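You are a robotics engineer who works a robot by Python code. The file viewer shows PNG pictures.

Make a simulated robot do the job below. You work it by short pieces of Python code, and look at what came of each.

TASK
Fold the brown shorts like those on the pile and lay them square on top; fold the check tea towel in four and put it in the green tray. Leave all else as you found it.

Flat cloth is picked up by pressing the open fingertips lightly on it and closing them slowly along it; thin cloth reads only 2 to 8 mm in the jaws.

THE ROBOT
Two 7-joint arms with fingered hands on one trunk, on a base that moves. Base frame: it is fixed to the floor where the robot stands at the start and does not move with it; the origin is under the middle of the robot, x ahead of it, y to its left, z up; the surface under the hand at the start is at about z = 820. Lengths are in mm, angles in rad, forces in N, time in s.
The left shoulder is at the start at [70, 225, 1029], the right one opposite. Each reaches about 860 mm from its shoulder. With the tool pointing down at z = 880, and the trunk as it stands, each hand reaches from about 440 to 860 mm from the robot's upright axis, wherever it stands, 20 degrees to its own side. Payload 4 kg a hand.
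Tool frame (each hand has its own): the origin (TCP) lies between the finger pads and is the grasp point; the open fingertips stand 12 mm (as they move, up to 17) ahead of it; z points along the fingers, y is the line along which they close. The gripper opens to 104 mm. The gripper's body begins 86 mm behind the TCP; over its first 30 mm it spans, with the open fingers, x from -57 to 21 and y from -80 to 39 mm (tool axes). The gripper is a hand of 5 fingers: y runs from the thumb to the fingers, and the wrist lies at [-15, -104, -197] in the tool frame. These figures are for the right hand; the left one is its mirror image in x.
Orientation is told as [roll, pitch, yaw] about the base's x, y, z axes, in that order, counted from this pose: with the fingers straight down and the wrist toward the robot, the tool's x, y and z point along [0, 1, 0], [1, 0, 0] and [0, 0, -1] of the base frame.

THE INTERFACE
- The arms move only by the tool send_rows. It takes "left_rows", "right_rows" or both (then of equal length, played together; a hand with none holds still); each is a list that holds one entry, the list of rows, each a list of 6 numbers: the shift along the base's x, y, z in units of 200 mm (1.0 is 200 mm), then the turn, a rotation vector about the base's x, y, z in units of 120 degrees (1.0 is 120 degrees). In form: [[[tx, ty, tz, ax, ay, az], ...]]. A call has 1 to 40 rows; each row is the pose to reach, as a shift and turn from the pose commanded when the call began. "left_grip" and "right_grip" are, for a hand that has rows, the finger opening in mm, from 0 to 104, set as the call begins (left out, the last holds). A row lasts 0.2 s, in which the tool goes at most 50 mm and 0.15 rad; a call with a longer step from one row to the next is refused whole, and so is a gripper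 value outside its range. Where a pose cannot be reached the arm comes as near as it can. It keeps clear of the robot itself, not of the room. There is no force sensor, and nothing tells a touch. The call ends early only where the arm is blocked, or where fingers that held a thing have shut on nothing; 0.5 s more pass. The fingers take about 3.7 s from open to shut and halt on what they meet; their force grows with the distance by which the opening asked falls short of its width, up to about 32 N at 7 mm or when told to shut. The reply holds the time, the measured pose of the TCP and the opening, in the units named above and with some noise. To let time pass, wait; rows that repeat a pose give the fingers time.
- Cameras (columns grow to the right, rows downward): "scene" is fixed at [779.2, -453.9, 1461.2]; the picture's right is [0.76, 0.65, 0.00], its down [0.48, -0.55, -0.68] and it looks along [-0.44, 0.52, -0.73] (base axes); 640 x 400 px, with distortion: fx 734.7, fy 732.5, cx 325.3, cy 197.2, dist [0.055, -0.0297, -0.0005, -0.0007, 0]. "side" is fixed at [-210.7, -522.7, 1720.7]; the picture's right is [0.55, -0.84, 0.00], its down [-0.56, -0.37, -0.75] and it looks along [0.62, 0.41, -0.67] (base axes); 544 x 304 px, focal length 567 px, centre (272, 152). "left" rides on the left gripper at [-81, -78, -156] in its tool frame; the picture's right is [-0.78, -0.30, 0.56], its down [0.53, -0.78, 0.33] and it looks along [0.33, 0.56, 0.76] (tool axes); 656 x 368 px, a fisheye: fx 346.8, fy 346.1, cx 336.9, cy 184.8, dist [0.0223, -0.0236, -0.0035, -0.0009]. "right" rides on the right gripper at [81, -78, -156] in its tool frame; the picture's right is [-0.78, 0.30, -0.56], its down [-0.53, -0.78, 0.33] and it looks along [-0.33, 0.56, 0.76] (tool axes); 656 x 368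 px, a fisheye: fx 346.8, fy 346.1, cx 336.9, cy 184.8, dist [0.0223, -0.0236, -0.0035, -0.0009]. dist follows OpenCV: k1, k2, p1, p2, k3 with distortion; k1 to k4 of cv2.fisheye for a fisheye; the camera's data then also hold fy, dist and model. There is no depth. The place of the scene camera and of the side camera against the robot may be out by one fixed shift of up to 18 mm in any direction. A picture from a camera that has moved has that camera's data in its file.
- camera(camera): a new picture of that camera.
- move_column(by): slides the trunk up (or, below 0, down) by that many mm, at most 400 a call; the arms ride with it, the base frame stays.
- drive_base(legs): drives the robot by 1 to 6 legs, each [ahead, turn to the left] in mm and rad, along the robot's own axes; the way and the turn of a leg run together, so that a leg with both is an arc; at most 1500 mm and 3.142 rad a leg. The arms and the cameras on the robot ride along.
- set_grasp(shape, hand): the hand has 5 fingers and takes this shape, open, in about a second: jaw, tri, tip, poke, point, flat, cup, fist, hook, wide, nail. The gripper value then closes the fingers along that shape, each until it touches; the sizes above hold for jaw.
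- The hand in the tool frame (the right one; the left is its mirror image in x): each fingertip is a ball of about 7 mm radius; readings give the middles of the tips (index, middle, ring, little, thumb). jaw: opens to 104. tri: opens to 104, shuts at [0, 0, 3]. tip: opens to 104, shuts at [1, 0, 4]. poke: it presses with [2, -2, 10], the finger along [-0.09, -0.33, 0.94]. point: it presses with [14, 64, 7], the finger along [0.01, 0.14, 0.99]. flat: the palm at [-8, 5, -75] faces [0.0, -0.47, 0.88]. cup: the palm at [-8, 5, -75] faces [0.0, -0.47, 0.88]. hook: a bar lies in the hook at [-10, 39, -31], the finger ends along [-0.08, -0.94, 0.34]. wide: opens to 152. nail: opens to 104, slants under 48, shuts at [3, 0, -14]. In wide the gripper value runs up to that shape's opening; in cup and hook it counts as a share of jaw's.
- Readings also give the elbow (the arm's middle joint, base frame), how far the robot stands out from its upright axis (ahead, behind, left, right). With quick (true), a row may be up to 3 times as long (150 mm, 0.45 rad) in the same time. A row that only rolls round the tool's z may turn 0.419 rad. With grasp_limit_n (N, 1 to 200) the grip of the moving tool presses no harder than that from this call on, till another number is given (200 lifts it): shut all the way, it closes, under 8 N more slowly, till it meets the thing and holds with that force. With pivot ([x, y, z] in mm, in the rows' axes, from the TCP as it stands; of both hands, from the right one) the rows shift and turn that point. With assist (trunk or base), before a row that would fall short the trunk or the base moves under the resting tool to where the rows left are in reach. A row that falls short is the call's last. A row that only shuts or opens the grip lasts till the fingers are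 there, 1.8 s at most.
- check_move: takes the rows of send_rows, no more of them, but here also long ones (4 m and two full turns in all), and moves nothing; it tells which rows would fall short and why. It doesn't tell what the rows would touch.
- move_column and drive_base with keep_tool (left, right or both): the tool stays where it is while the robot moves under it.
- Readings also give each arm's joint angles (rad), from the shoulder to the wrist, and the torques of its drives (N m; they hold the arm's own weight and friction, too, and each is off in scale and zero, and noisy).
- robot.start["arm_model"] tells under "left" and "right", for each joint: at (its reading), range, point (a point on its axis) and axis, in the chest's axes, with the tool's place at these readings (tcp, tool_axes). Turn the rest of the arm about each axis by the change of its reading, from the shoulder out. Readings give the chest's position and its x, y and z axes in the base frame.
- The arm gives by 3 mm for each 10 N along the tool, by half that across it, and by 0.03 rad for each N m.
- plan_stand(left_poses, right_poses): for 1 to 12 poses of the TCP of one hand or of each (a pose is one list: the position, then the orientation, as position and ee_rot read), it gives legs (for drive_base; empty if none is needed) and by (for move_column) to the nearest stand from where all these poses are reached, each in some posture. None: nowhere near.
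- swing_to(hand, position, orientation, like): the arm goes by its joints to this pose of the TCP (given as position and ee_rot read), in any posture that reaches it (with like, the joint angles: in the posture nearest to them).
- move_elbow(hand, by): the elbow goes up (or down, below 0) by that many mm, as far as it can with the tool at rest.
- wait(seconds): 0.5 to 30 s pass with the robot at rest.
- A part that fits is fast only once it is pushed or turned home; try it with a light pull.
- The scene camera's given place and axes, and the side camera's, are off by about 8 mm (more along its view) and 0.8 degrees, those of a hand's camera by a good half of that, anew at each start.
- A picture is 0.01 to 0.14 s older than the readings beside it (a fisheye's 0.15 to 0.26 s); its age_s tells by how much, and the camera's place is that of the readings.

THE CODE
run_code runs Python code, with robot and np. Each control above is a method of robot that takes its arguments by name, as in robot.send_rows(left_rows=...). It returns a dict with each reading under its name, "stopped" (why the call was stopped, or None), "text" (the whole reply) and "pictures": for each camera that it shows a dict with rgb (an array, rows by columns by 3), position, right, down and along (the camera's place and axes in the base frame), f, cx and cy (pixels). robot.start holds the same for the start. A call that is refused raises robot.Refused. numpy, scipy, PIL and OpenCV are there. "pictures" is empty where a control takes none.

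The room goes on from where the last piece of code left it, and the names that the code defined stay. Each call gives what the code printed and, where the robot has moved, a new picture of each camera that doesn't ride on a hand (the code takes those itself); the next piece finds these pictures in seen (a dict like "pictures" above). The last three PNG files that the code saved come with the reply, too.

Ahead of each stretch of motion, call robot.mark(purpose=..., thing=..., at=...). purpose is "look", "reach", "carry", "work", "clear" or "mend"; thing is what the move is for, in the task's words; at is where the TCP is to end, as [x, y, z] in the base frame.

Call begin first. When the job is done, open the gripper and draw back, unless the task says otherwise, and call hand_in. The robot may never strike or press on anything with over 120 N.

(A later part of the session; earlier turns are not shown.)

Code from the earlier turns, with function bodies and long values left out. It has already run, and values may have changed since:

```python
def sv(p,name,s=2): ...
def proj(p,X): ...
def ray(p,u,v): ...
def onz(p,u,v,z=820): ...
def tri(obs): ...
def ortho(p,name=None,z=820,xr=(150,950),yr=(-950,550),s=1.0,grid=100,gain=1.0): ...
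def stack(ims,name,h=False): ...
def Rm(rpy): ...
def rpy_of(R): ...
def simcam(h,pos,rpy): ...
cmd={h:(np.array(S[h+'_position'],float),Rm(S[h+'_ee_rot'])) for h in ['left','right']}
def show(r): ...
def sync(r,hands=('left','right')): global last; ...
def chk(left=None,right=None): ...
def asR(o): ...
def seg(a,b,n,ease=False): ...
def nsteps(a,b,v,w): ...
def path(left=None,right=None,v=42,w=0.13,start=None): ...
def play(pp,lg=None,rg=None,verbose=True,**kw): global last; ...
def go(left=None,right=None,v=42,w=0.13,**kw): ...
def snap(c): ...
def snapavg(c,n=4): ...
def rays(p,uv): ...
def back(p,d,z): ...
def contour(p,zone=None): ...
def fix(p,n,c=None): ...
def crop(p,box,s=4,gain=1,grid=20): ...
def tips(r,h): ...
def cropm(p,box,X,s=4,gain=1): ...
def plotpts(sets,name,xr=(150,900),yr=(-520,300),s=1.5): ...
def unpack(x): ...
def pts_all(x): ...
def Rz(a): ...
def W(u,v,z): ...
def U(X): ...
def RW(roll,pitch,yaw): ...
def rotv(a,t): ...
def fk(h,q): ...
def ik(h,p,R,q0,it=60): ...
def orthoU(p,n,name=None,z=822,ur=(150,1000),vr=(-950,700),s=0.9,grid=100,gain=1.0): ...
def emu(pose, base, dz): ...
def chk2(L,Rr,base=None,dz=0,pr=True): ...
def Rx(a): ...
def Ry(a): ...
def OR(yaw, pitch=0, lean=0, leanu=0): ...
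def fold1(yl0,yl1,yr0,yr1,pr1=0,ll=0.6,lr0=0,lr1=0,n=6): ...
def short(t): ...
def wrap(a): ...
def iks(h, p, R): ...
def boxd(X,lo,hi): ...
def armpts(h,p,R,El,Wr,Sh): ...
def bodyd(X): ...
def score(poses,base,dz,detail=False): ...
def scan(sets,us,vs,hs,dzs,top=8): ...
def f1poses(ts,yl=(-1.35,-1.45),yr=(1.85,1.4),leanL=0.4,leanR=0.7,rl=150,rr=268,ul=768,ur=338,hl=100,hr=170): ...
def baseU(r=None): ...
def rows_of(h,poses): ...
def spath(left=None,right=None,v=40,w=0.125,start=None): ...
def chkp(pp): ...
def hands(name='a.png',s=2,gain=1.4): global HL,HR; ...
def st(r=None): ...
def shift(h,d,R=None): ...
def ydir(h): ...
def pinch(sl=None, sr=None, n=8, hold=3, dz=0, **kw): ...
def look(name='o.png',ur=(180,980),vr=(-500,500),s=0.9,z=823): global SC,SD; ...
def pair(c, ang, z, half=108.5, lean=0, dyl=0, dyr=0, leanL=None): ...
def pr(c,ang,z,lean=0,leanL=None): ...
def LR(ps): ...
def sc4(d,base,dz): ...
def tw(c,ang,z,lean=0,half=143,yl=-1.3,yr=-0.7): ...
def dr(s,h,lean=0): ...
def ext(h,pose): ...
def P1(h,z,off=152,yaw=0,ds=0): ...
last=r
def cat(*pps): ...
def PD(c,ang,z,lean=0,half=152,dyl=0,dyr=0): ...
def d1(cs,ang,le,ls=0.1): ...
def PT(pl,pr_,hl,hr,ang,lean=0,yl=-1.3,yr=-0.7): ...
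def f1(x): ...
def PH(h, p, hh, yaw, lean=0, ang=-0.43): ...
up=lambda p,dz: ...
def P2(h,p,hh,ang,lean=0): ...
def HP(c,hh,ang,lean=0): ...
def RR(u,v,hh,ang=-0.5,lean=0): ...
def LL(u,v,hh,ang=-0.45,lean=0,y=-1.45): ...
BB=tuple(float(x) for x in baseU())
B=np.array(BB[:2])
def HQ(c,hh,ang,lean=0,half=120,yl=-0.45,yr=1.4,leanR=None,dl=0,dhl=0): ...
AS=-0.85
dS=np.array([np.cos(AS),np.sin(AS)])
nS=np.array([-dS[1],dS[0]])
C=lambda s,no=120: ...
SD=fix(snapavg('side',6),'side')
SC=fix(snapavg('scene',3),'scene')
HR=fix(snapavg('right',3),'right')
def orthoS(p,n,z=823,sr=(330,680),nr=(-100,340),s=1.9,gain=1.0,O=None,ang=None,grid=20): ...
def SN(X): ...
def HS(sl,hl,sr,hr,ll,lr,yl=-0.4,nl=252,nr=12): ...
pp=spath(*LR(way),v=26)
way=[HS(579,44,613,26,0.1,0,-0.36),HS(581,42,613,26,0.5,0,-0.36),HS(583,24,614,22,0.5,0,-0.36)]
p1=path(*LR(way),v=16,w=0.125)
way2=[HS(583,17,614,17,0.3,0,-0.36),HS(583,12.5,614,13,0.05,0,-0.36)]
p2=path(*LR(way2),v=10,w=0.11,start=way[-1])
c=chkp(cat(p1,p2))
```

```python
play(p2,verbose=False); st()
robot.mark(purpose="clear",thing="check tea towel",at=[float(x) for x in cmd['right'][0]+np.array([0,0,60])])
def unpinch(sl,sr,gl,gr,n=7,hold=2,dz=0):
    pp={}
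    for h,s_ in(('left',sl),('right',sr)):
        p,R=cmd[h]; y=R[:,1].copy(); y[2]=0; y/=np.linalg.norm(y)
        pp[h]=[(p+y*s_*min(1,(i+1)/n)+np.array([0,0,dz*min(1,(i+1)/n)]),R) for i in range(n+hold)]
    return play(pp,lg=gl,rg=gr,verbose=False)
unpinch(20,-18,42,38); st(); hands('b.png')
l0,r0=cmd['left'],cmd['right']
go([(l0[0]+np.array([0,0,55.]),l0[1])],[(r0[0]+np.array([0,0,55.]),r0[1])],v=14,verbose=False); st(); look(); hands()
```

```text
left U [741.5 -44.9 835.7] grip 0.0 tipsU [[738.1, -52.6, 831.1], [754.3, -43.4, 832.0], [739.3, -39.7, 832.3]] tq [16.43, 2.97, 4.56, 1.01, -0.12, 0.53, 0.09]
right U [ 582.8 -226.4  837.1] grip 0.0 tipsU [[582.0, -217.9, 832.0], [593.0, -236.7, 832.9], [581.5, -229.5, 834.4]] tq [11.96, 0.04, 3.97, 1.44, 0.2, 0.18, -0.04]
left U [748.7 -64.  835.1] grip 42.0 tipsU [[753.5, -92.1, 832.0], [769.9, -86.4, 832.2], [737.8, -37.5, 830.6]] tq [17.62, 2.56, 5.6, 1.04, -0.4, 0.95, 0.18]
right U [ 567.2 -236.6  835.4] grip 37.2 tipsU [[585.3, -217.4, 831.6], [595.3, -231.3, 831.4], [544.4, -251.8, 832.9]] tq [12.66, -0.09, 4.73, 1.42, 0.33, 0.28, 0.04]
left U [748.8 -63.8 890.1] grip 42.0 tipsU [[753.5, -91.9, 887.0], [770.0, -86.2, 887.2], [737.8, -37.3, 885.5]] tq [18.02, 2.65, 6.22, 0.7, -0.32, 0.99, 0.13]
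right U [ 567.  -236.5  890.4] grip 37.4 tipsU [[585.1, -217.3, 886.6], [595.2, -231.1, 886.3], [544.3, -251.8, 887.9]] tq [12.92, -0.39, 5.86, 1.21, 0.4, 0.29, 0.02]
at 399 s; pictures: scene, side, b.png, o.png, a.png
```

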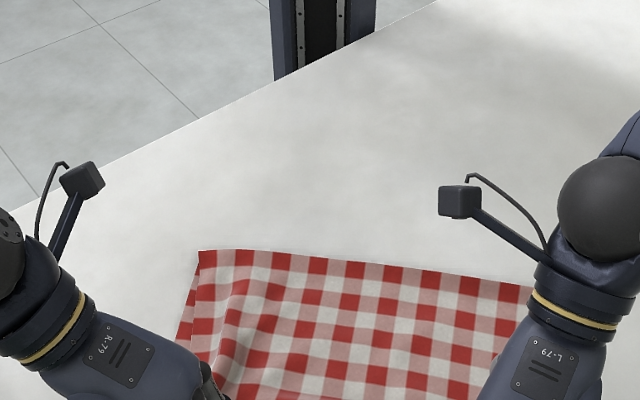

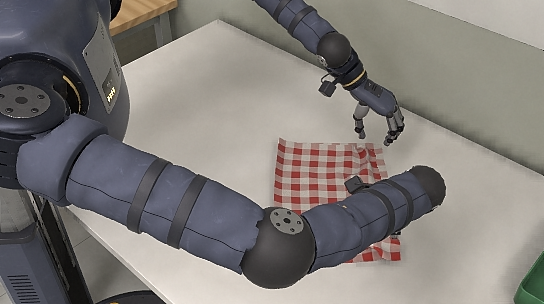

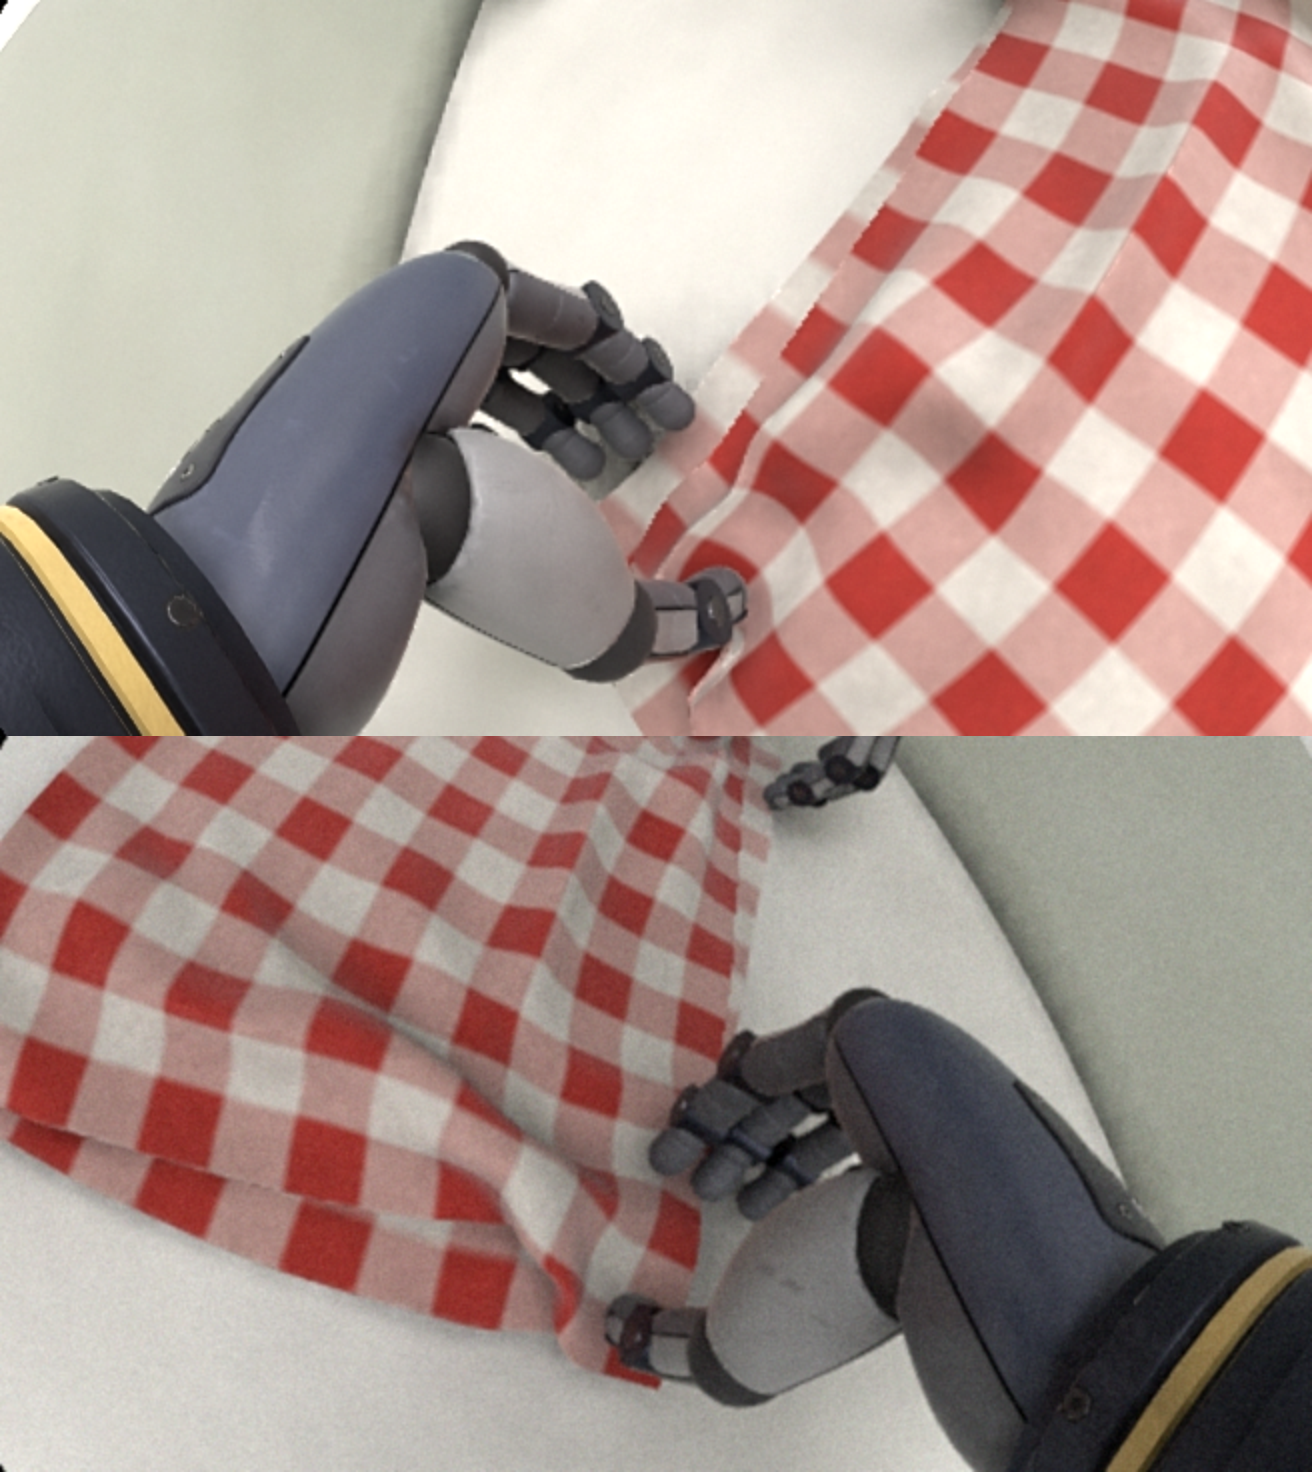

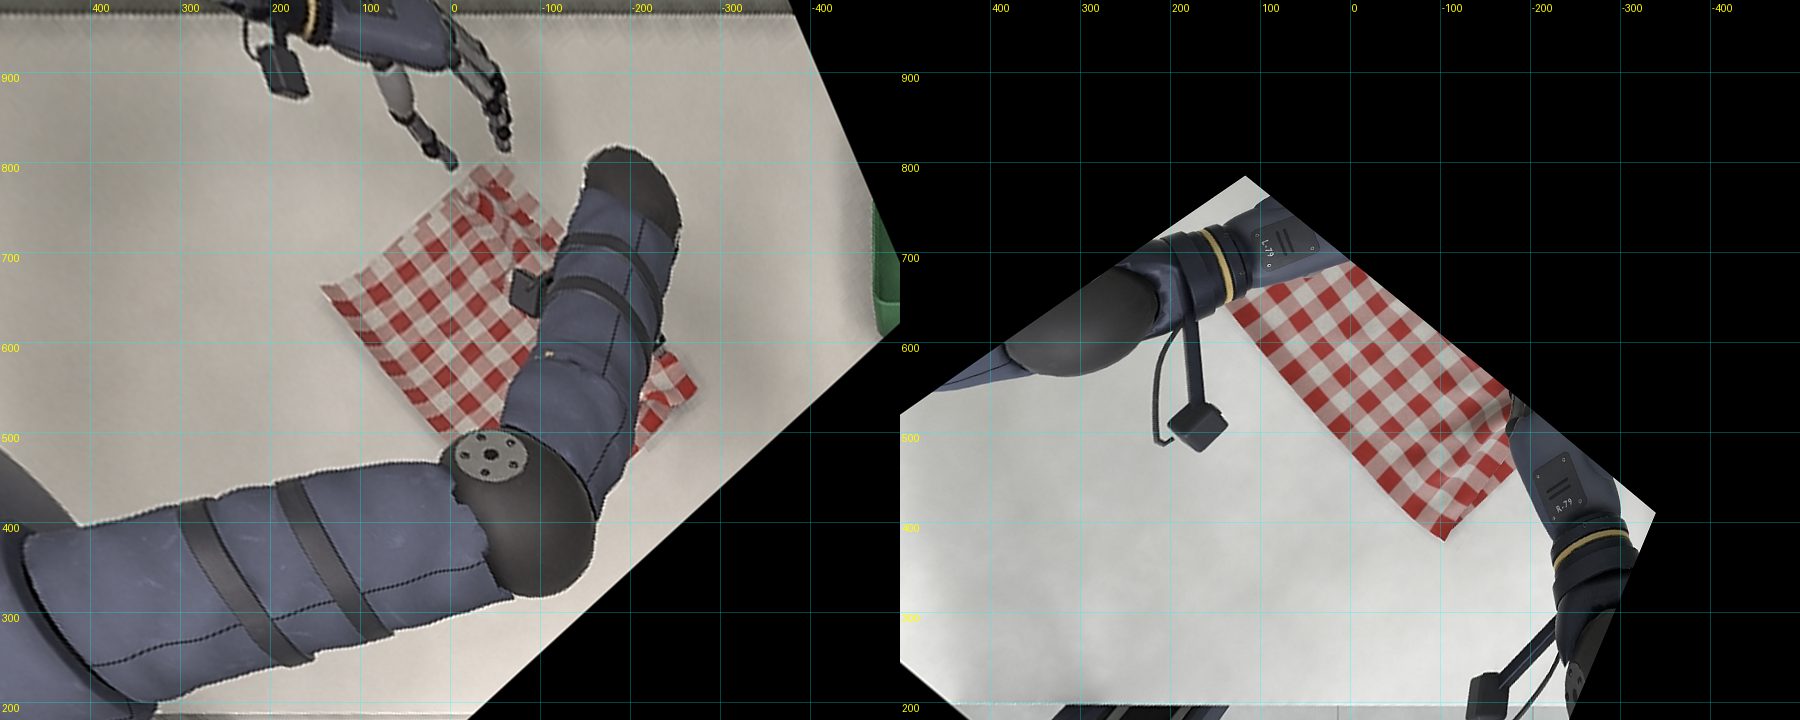

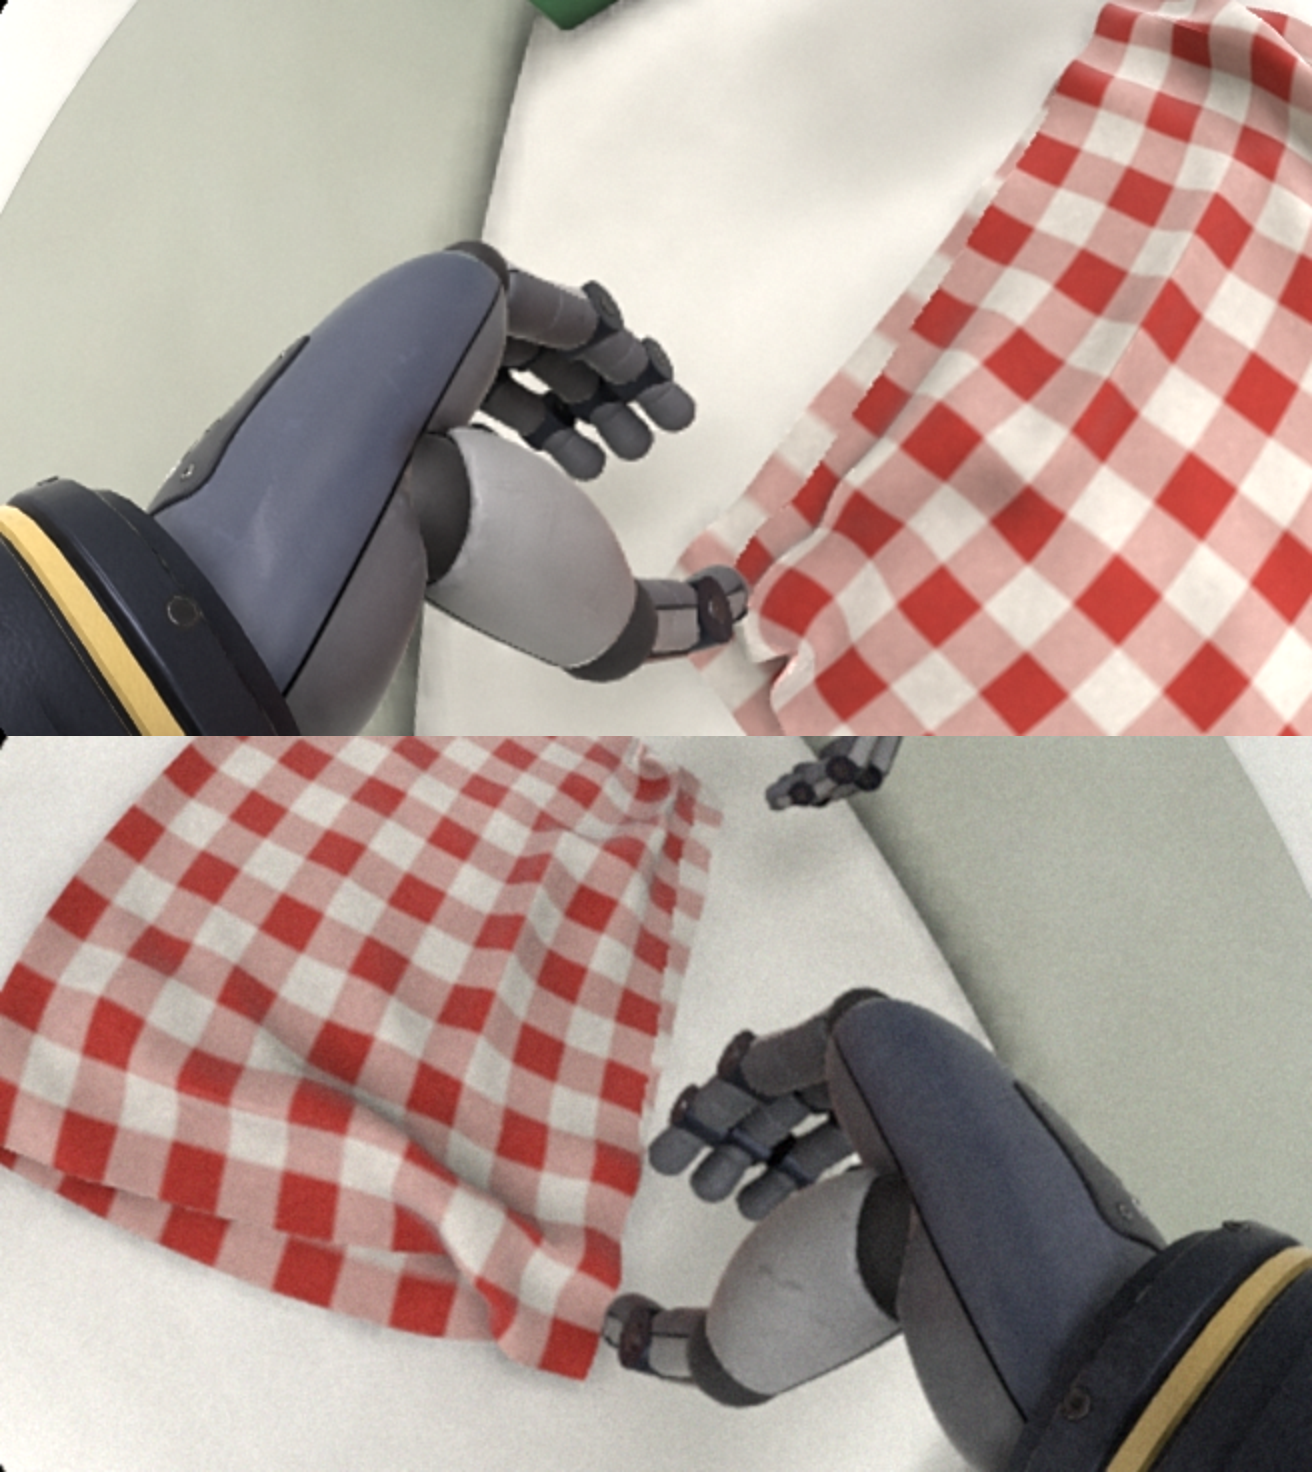

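```python
A2=AS+np.pi/2; c2=B+dS*503+nS*126
print(c2,A2)
def Q(c,ang,hh,lean=0,half=101,t=0.3): return pair(np.array(c,float),ang,821+hh,half,lean,-t,t)
for t in(0.15,0.25,0.35): print(t,f1(sc4(Q(c2,A2,12,t=t),(170,-430,0),200)))
sets=[Q(c2,A2,12),Q(c2,A2,215),Q((700,-380),0.35,260,0.1),Q((880,-650),0,200,0.3),Q((770,-650),0,120,0.3),Q((662,-650),0,30,0.35)]
res=[]
for u in(140,165,190):
  for v in(-340,-380,-420,-460,-500):
    for hd in(-0.15,0,0.15,0.3):
      for dz in(150,200,247):
        sc=[f1(sc4(s,(u,v,hd),dz)) for s in sets]
        res.append((min(x[0] if len(x)==1 else min(x[1:3]) for x in sc),u,v,hd,dz,[x[0] if len(x)==1 else min(x[1:3]) for x in sc]))
res.sort(key=lambda x:-x[0])
for r_ in res[:10]: print(r_)
print([r_ for r_ in res if r_[4]==247][:4])
```

```text
[594.33285343 -68.4361674 ] 0.7207963267948966
0.15 [-5, 61, 8, -5]
0.25 [10, 63, 10, 14]
0.35 [10, 66, 10, 33]
(31, 190, -460, 0.15, 150, [31, 37, 68, 39, 52, 45])
(29, 165, -460, 0.15, 150, [29, 36, 85, 32, 50, 49])
(25, 190, -460, 0.15, 200, [25, 35, 61, 38, 49, 45])
(25, 190, -500, 0.3, 150, [39, 45, 87, 26, 45, 25])
(25, 190, -500, 0.3, 200, [33, 46, 80, 25, 42, 42])
(23, 165, -460, 0.15, 200, [23, 37, 79, 31, 47, 45])
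(22, 190, -500, 0.3, 247, [25, 45, 78, 22, 39, 37])
(20, 190, -420, 0.15, 150, [44, 20, 74, 23, 40, 36])
(19, 140, -460, 0.15, 150, [27, 34, 104, 19, 47, 49])
(18, 140, -460, 0.15, 200, [19, 35, 97, 18, 44, 44])
[(22, 190, -500, 0.3, 247, [25, 45, 78, 22, 39, 37]), (18, 190, -420, 0.15, 247, [33, 18, 66, 19, 33, 26]), (17, 190, -460, 0.15, 247, [17, 37, 59, 36, 46, 40]), (14, 165, -460, 0.15, 247, [14, 36, 77, 28, 43, 39])]
at 399 s; pictures: none, as the robot has not moved
```

```python
F=(178,-465,0.18)
def relpose(ps,F,Bc):
    out={}
    dth=Bc[2]-F[2]; Rz=np.array([[np.cos(dth),-np.sin(dth),0],[np.sin(dth),np.cos(dth),0],[0,0,1]])
    for h,(p,R) in ps.items():
        out[h]=(W(Bc[0],Bc[1],0)+Rz@(p-W(F[0],F[1],0)),Rz@R)
    return out
pre=relpose(Q(c2,A2,200,t=0.28),F,BB)
print([np.round(U(pre[h][0])) for h in pre], f1(sc4(pre,BB,247)))
pp=spath(*LR([pre]),v=40); c=chkp(pp); print(len(pp['left']),c)
print([f1(sc4({'left':a,'right':b},BB,247)) for a,b in zip(pp['left'],pp['right'])])
def sim(b,legs):
    u,v,h=b; out=[]
    for s,t in legs:
        for i in range(20):
            u+=s/20*np.cos(h+t/40); v+=s/20*np.sin(h+t/40); h+=t/20
            col=max(u+x*np.cos(h)-y*np.sin(h) for x in(-170,-45) for y in(-65,65))
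            out.append((u,v,h,col))
        print(np.round(out[-1],2),'max col u',round(max(o[3] for o in out[-20:])))
legs=[[-90,-0.15],[0,-0.7],[668,0],[158,1.8]]
sim(BB,legs)
```

```text
[array([ 755.,  217., 1021.]), array([ 709.,   20., 1021.])] [19, 50, 39, 19]
9 every row is in reach
[[87, 123, 87, 171], [85, 129, 85, 155], [81, 131, 81, 133], [77, 113, 77, 112], [71, 96, 71, 91], [65, 82, 65, 71], [52, 69, 57, 52], [35, 58, 48, 35], [19, 50, 39, 19]]
[108.02 293.55  -0.92 132.47] max col u 178
[108.02 293.55  -1.62 181.3 ] max col u 181
[  75.17 -373.64   -1.62  148.45] max col u 180
[ 1.7859e+02 -4.6434e+02  1.8000e-01  1.4595e+02] max col u 146
at 399 s; pictures: scene, side
```

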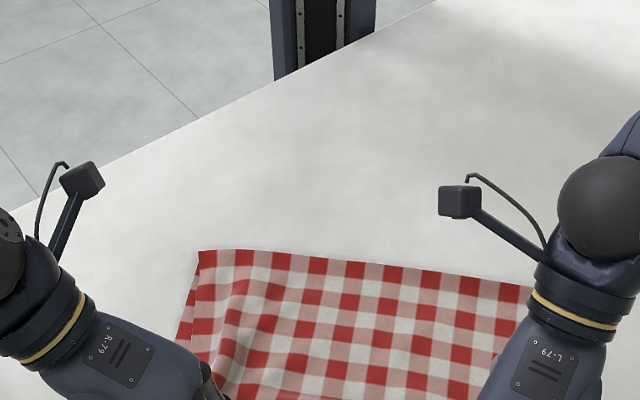

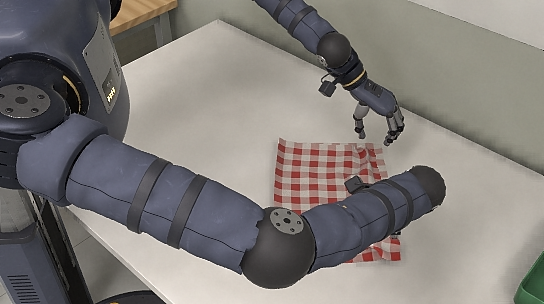

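```python
legs=[[-110,-0.15],[0,-0.68],[685,0],[156,1.78]]; sim(BB,legs)
robot.mark(purpose="reach",thing="check tea towel",at=[float(x) for x in Q(c2,A2,12,t=0.28)['right'][0]])
play(pp,lg=56,rg=56,verbose=False)
r=robot.drive_base(legs=legs); print(r['stopped']); sync(r); st(); print(baseU())
look(); hands()
```

```text
[ 94.76 308.5   -0.92 119.21] max col u 177
[ 94.76 308.5   -1.6  164.69] max col u 165
[  74.76 -376.21   -1.6   144.69] max col u 164
[ 1.7808e+02 -4.6502e+02  1.8000e-01  1.4545e+02] max col u 145
None
left U [5.2900e+02 7.0000e-01 1.0222e+03] grip 53.5 tipsU [[563.7, 10.4, 1018.3], [557.0, 26.3, 1018.3], [496.8, -13.9, 1019.1]] tq [8.21, 2.77, 5.79, 0.54, -0.7, 0.68, 0.07]
right U [ 662.6 -152.1 1021.7] grip 55.2 tipsU [[676.7, -119.9, 1017.4], [690.4, -129.0, 1017.7], [643.0, -182.9, 1019.1]] tq [11.86, -0.53, 5.87, -0.64, -0.33, 0.39, 0.09]
(np.float64(176.1), np.float64(-466.1), np.float64(0.168))
at 413 s; pictures: scene, side, o.png, a.png
```

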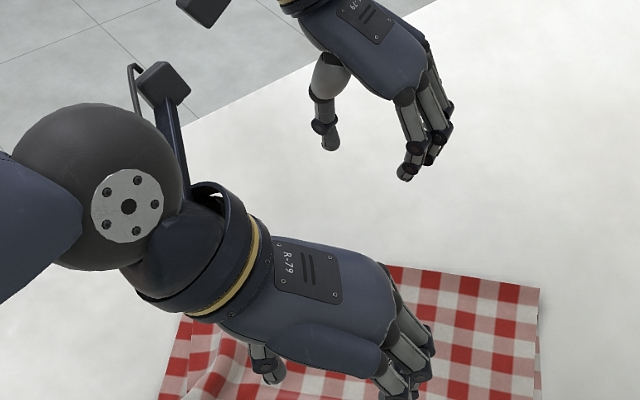

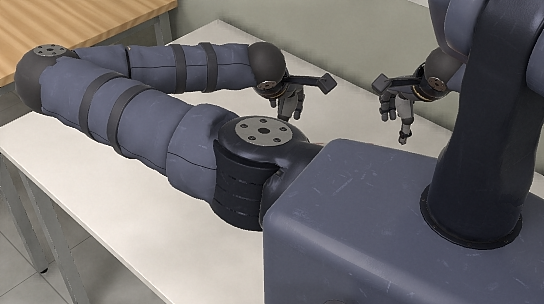

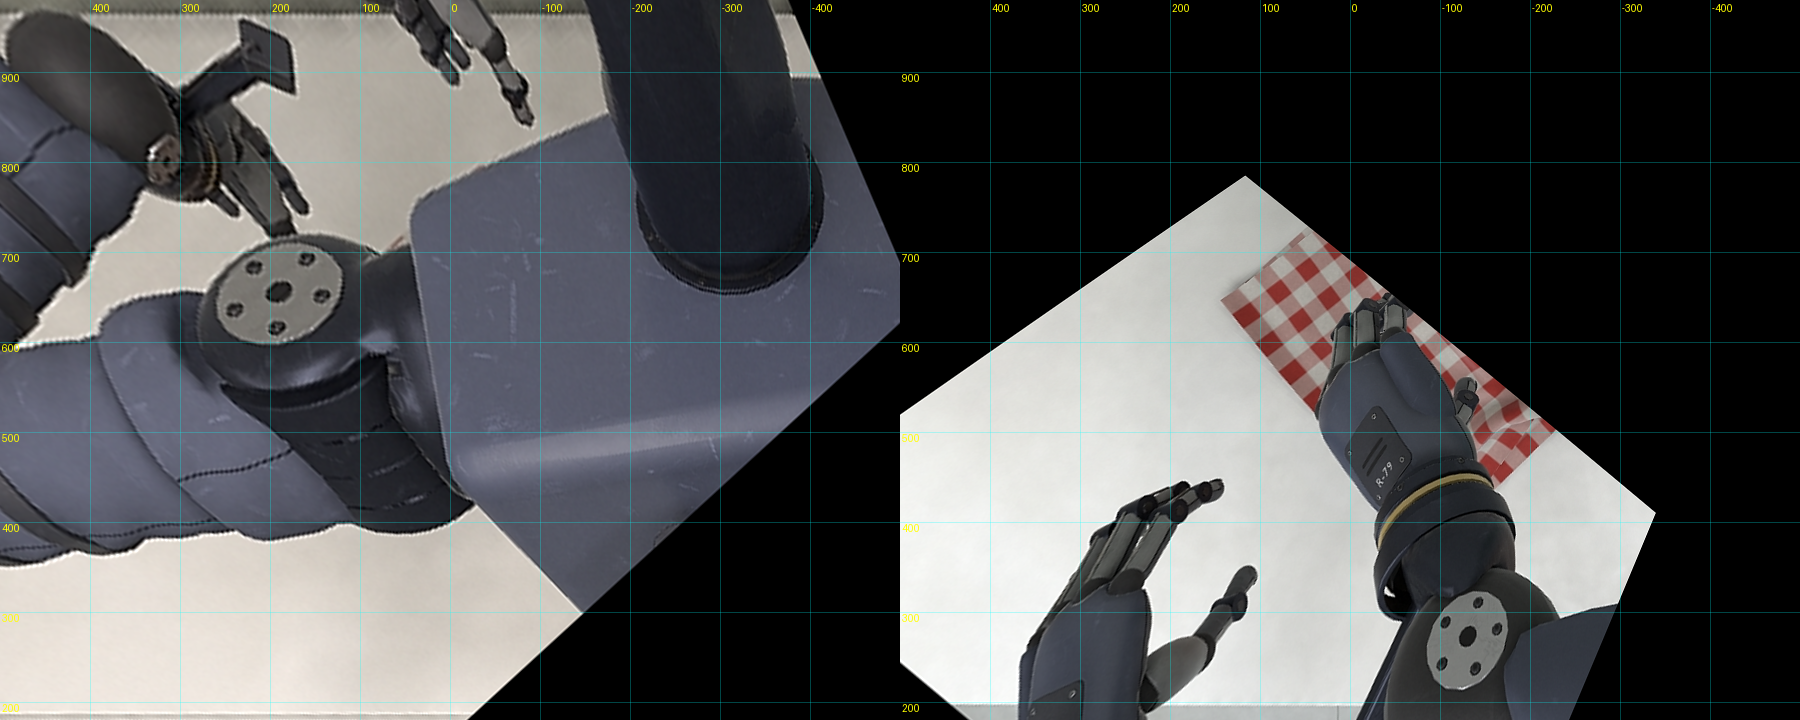

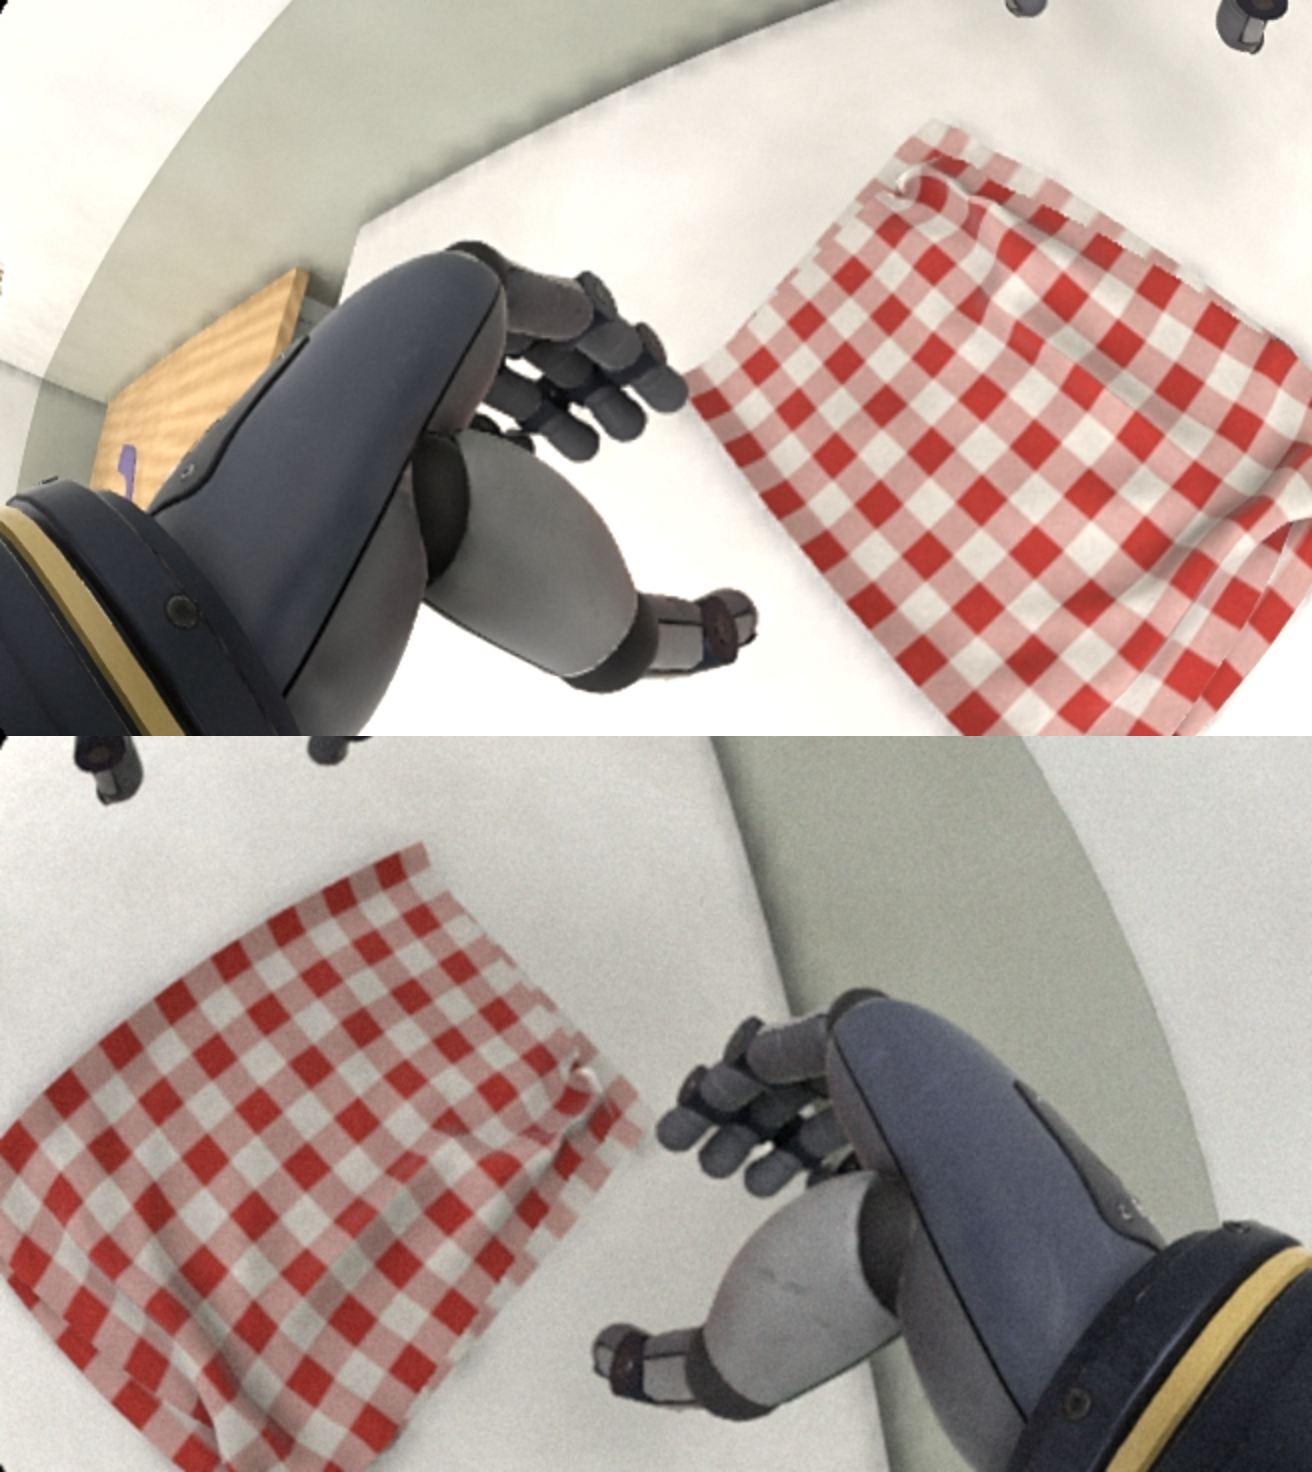

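```python
SC=fix(snapavg('scene',3),'scene'); HL=fix(snapavg('left',3),'left'); HR=fix(snapavg('right',3),'right')
stack([orthoS(HL,'left',z=825,sr=(350,660),nr=(-80,330),s=2.1,gain=0.95),orthoS(HR,'right',z=825,sr=(350,660),nr=(-80,330),s=2.1,gain=1.15)],'o3.png',651)
orthoS(SC,'scene',z=825,sr=(350,660),nr=(-80,330),s=2.1).save('o4.png')
```

```text
at 413 s; pictures: o3.png, o4.png
```

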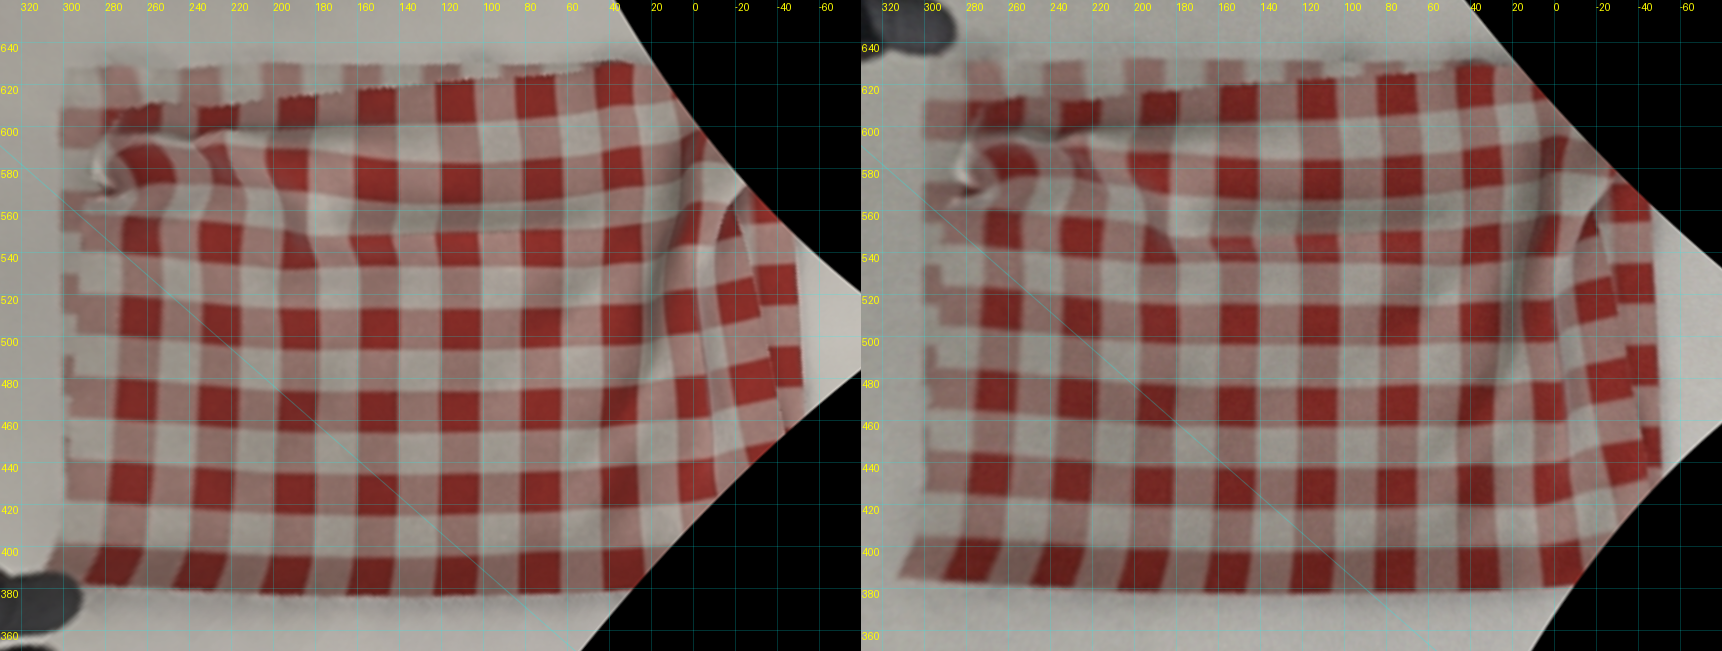

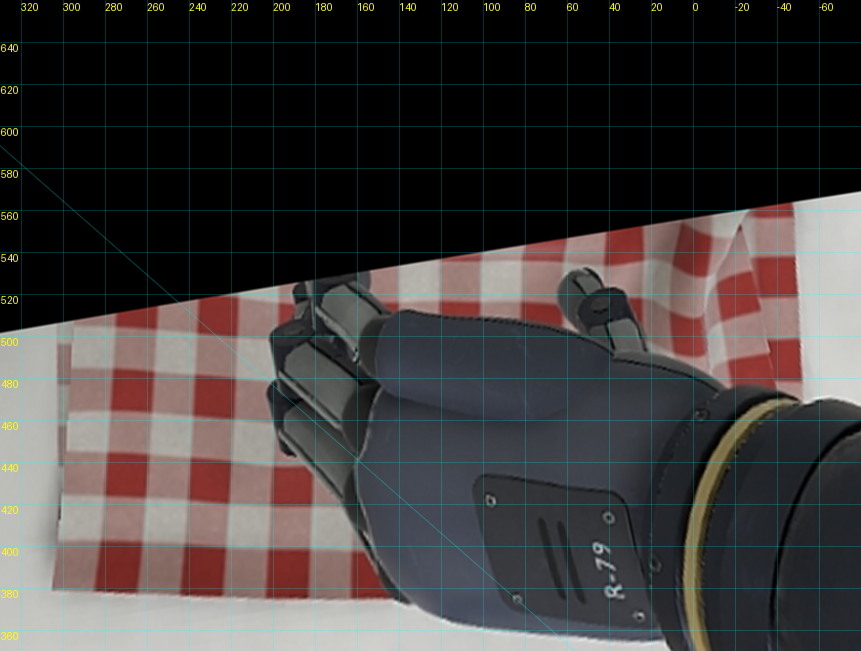

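```python
c2=B+dS*502+nS*136.5
def Q(c,ang,hh,lean=0,half=98,t=0.3): return pair(np.array(c,float),ang,821+hh,half,lean,-t,t)
robot.mark(purpose="reach",thing="check tea towel",at=[float(x) for x in Q(c2,A2,11)['right'][0]])
r=robot.move_column(by=-70); sync(r); BF=tuple(float(x) for x in baseU())
a=Q(c2,A2,34); b=Q(c2,A2,11)
pp=cat(path(*LR([a]),v=35),path(*LR([b]),v=8,start=a)); c=chkp(pp); print(c,[SN(b[h][0]) for h in b])
if 'every row' in c:
    play(pp,verbose=False); st(); hands('b.png')
    robot.mark(purpose="work",thing="check tea towel",at=[float(x) for x in Q(c2,A2,215)['right'][0]])
    r=pinch(0,0,n=10); st()
    if not last.get('stopped'):
        go(*LR([Q(c2,A2,62)]),v=17,verbose=False); st()
    hands()
```

```text
every row is in reach [array([404. , 136.5,  11. ]), array([600. , 136.5,  11. ])]
left U [537.1  12.4 833. ] grip 54.0 tipsU [[572.0, 21.5, 829.1], [565.6, 37.5, 829.1], [504.4, -2.4, 830.2]] tq [7.16, 4.79, 3.88, 0.99, -0.28, 0.51, 0.15]
right U [ 666.1 -134.2  833.5] grip 55.7 tipsU [[679.1, -101.5, 829.4], [693.1, -110.2, 829.7], [648.1, -165.2, 830.6]] tq [9.93, -3.63, 3.67, 1.98, -0.11, 0.24, -0.01]
left U [537.3  11.3 835. ] grip 0.0 tipsU [[544.0, 7.6, 830.1], [536.4, 24.8, 829.7], [530.6, 7.4, 830.7]] tq [6.47, 5.41, 2.88, 0.51, -0.22, 0.24, 0.05]
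right U [ 665.3 -133.8  834.8] grip 0.0 tipsU [[661.4, -128.0, 831.0], [672.5, -132.7, 831.1], [658.2, -143.4, 830.5]] tq [9.9, -2.47, 2.93, 1.83, -0.05, -0.03, -0.11]
left U [537.7  12.5 881.7] grip 0.0 tipsU [[546.1, 8.4, 876.3], [537.9, 23.5, 876.8], [531.8, 8.9, 877.7]] tq [9.15, 4.85, 5.81, 0.48, -0.54, 0.49, 0.15]
right U [ 666.8 -134.3  882.2] grip 0.0 tipsU [[663.9, -128.0, 877.8], [674.0, -133.2, 878.5], [659.7, -143.9, 878.0]] tq [11.17, -2.99, 4.93, 2.55, -0.24, 0.58, -0.02]
at 424 s; pictures: scene, side, b.png, a.png
```

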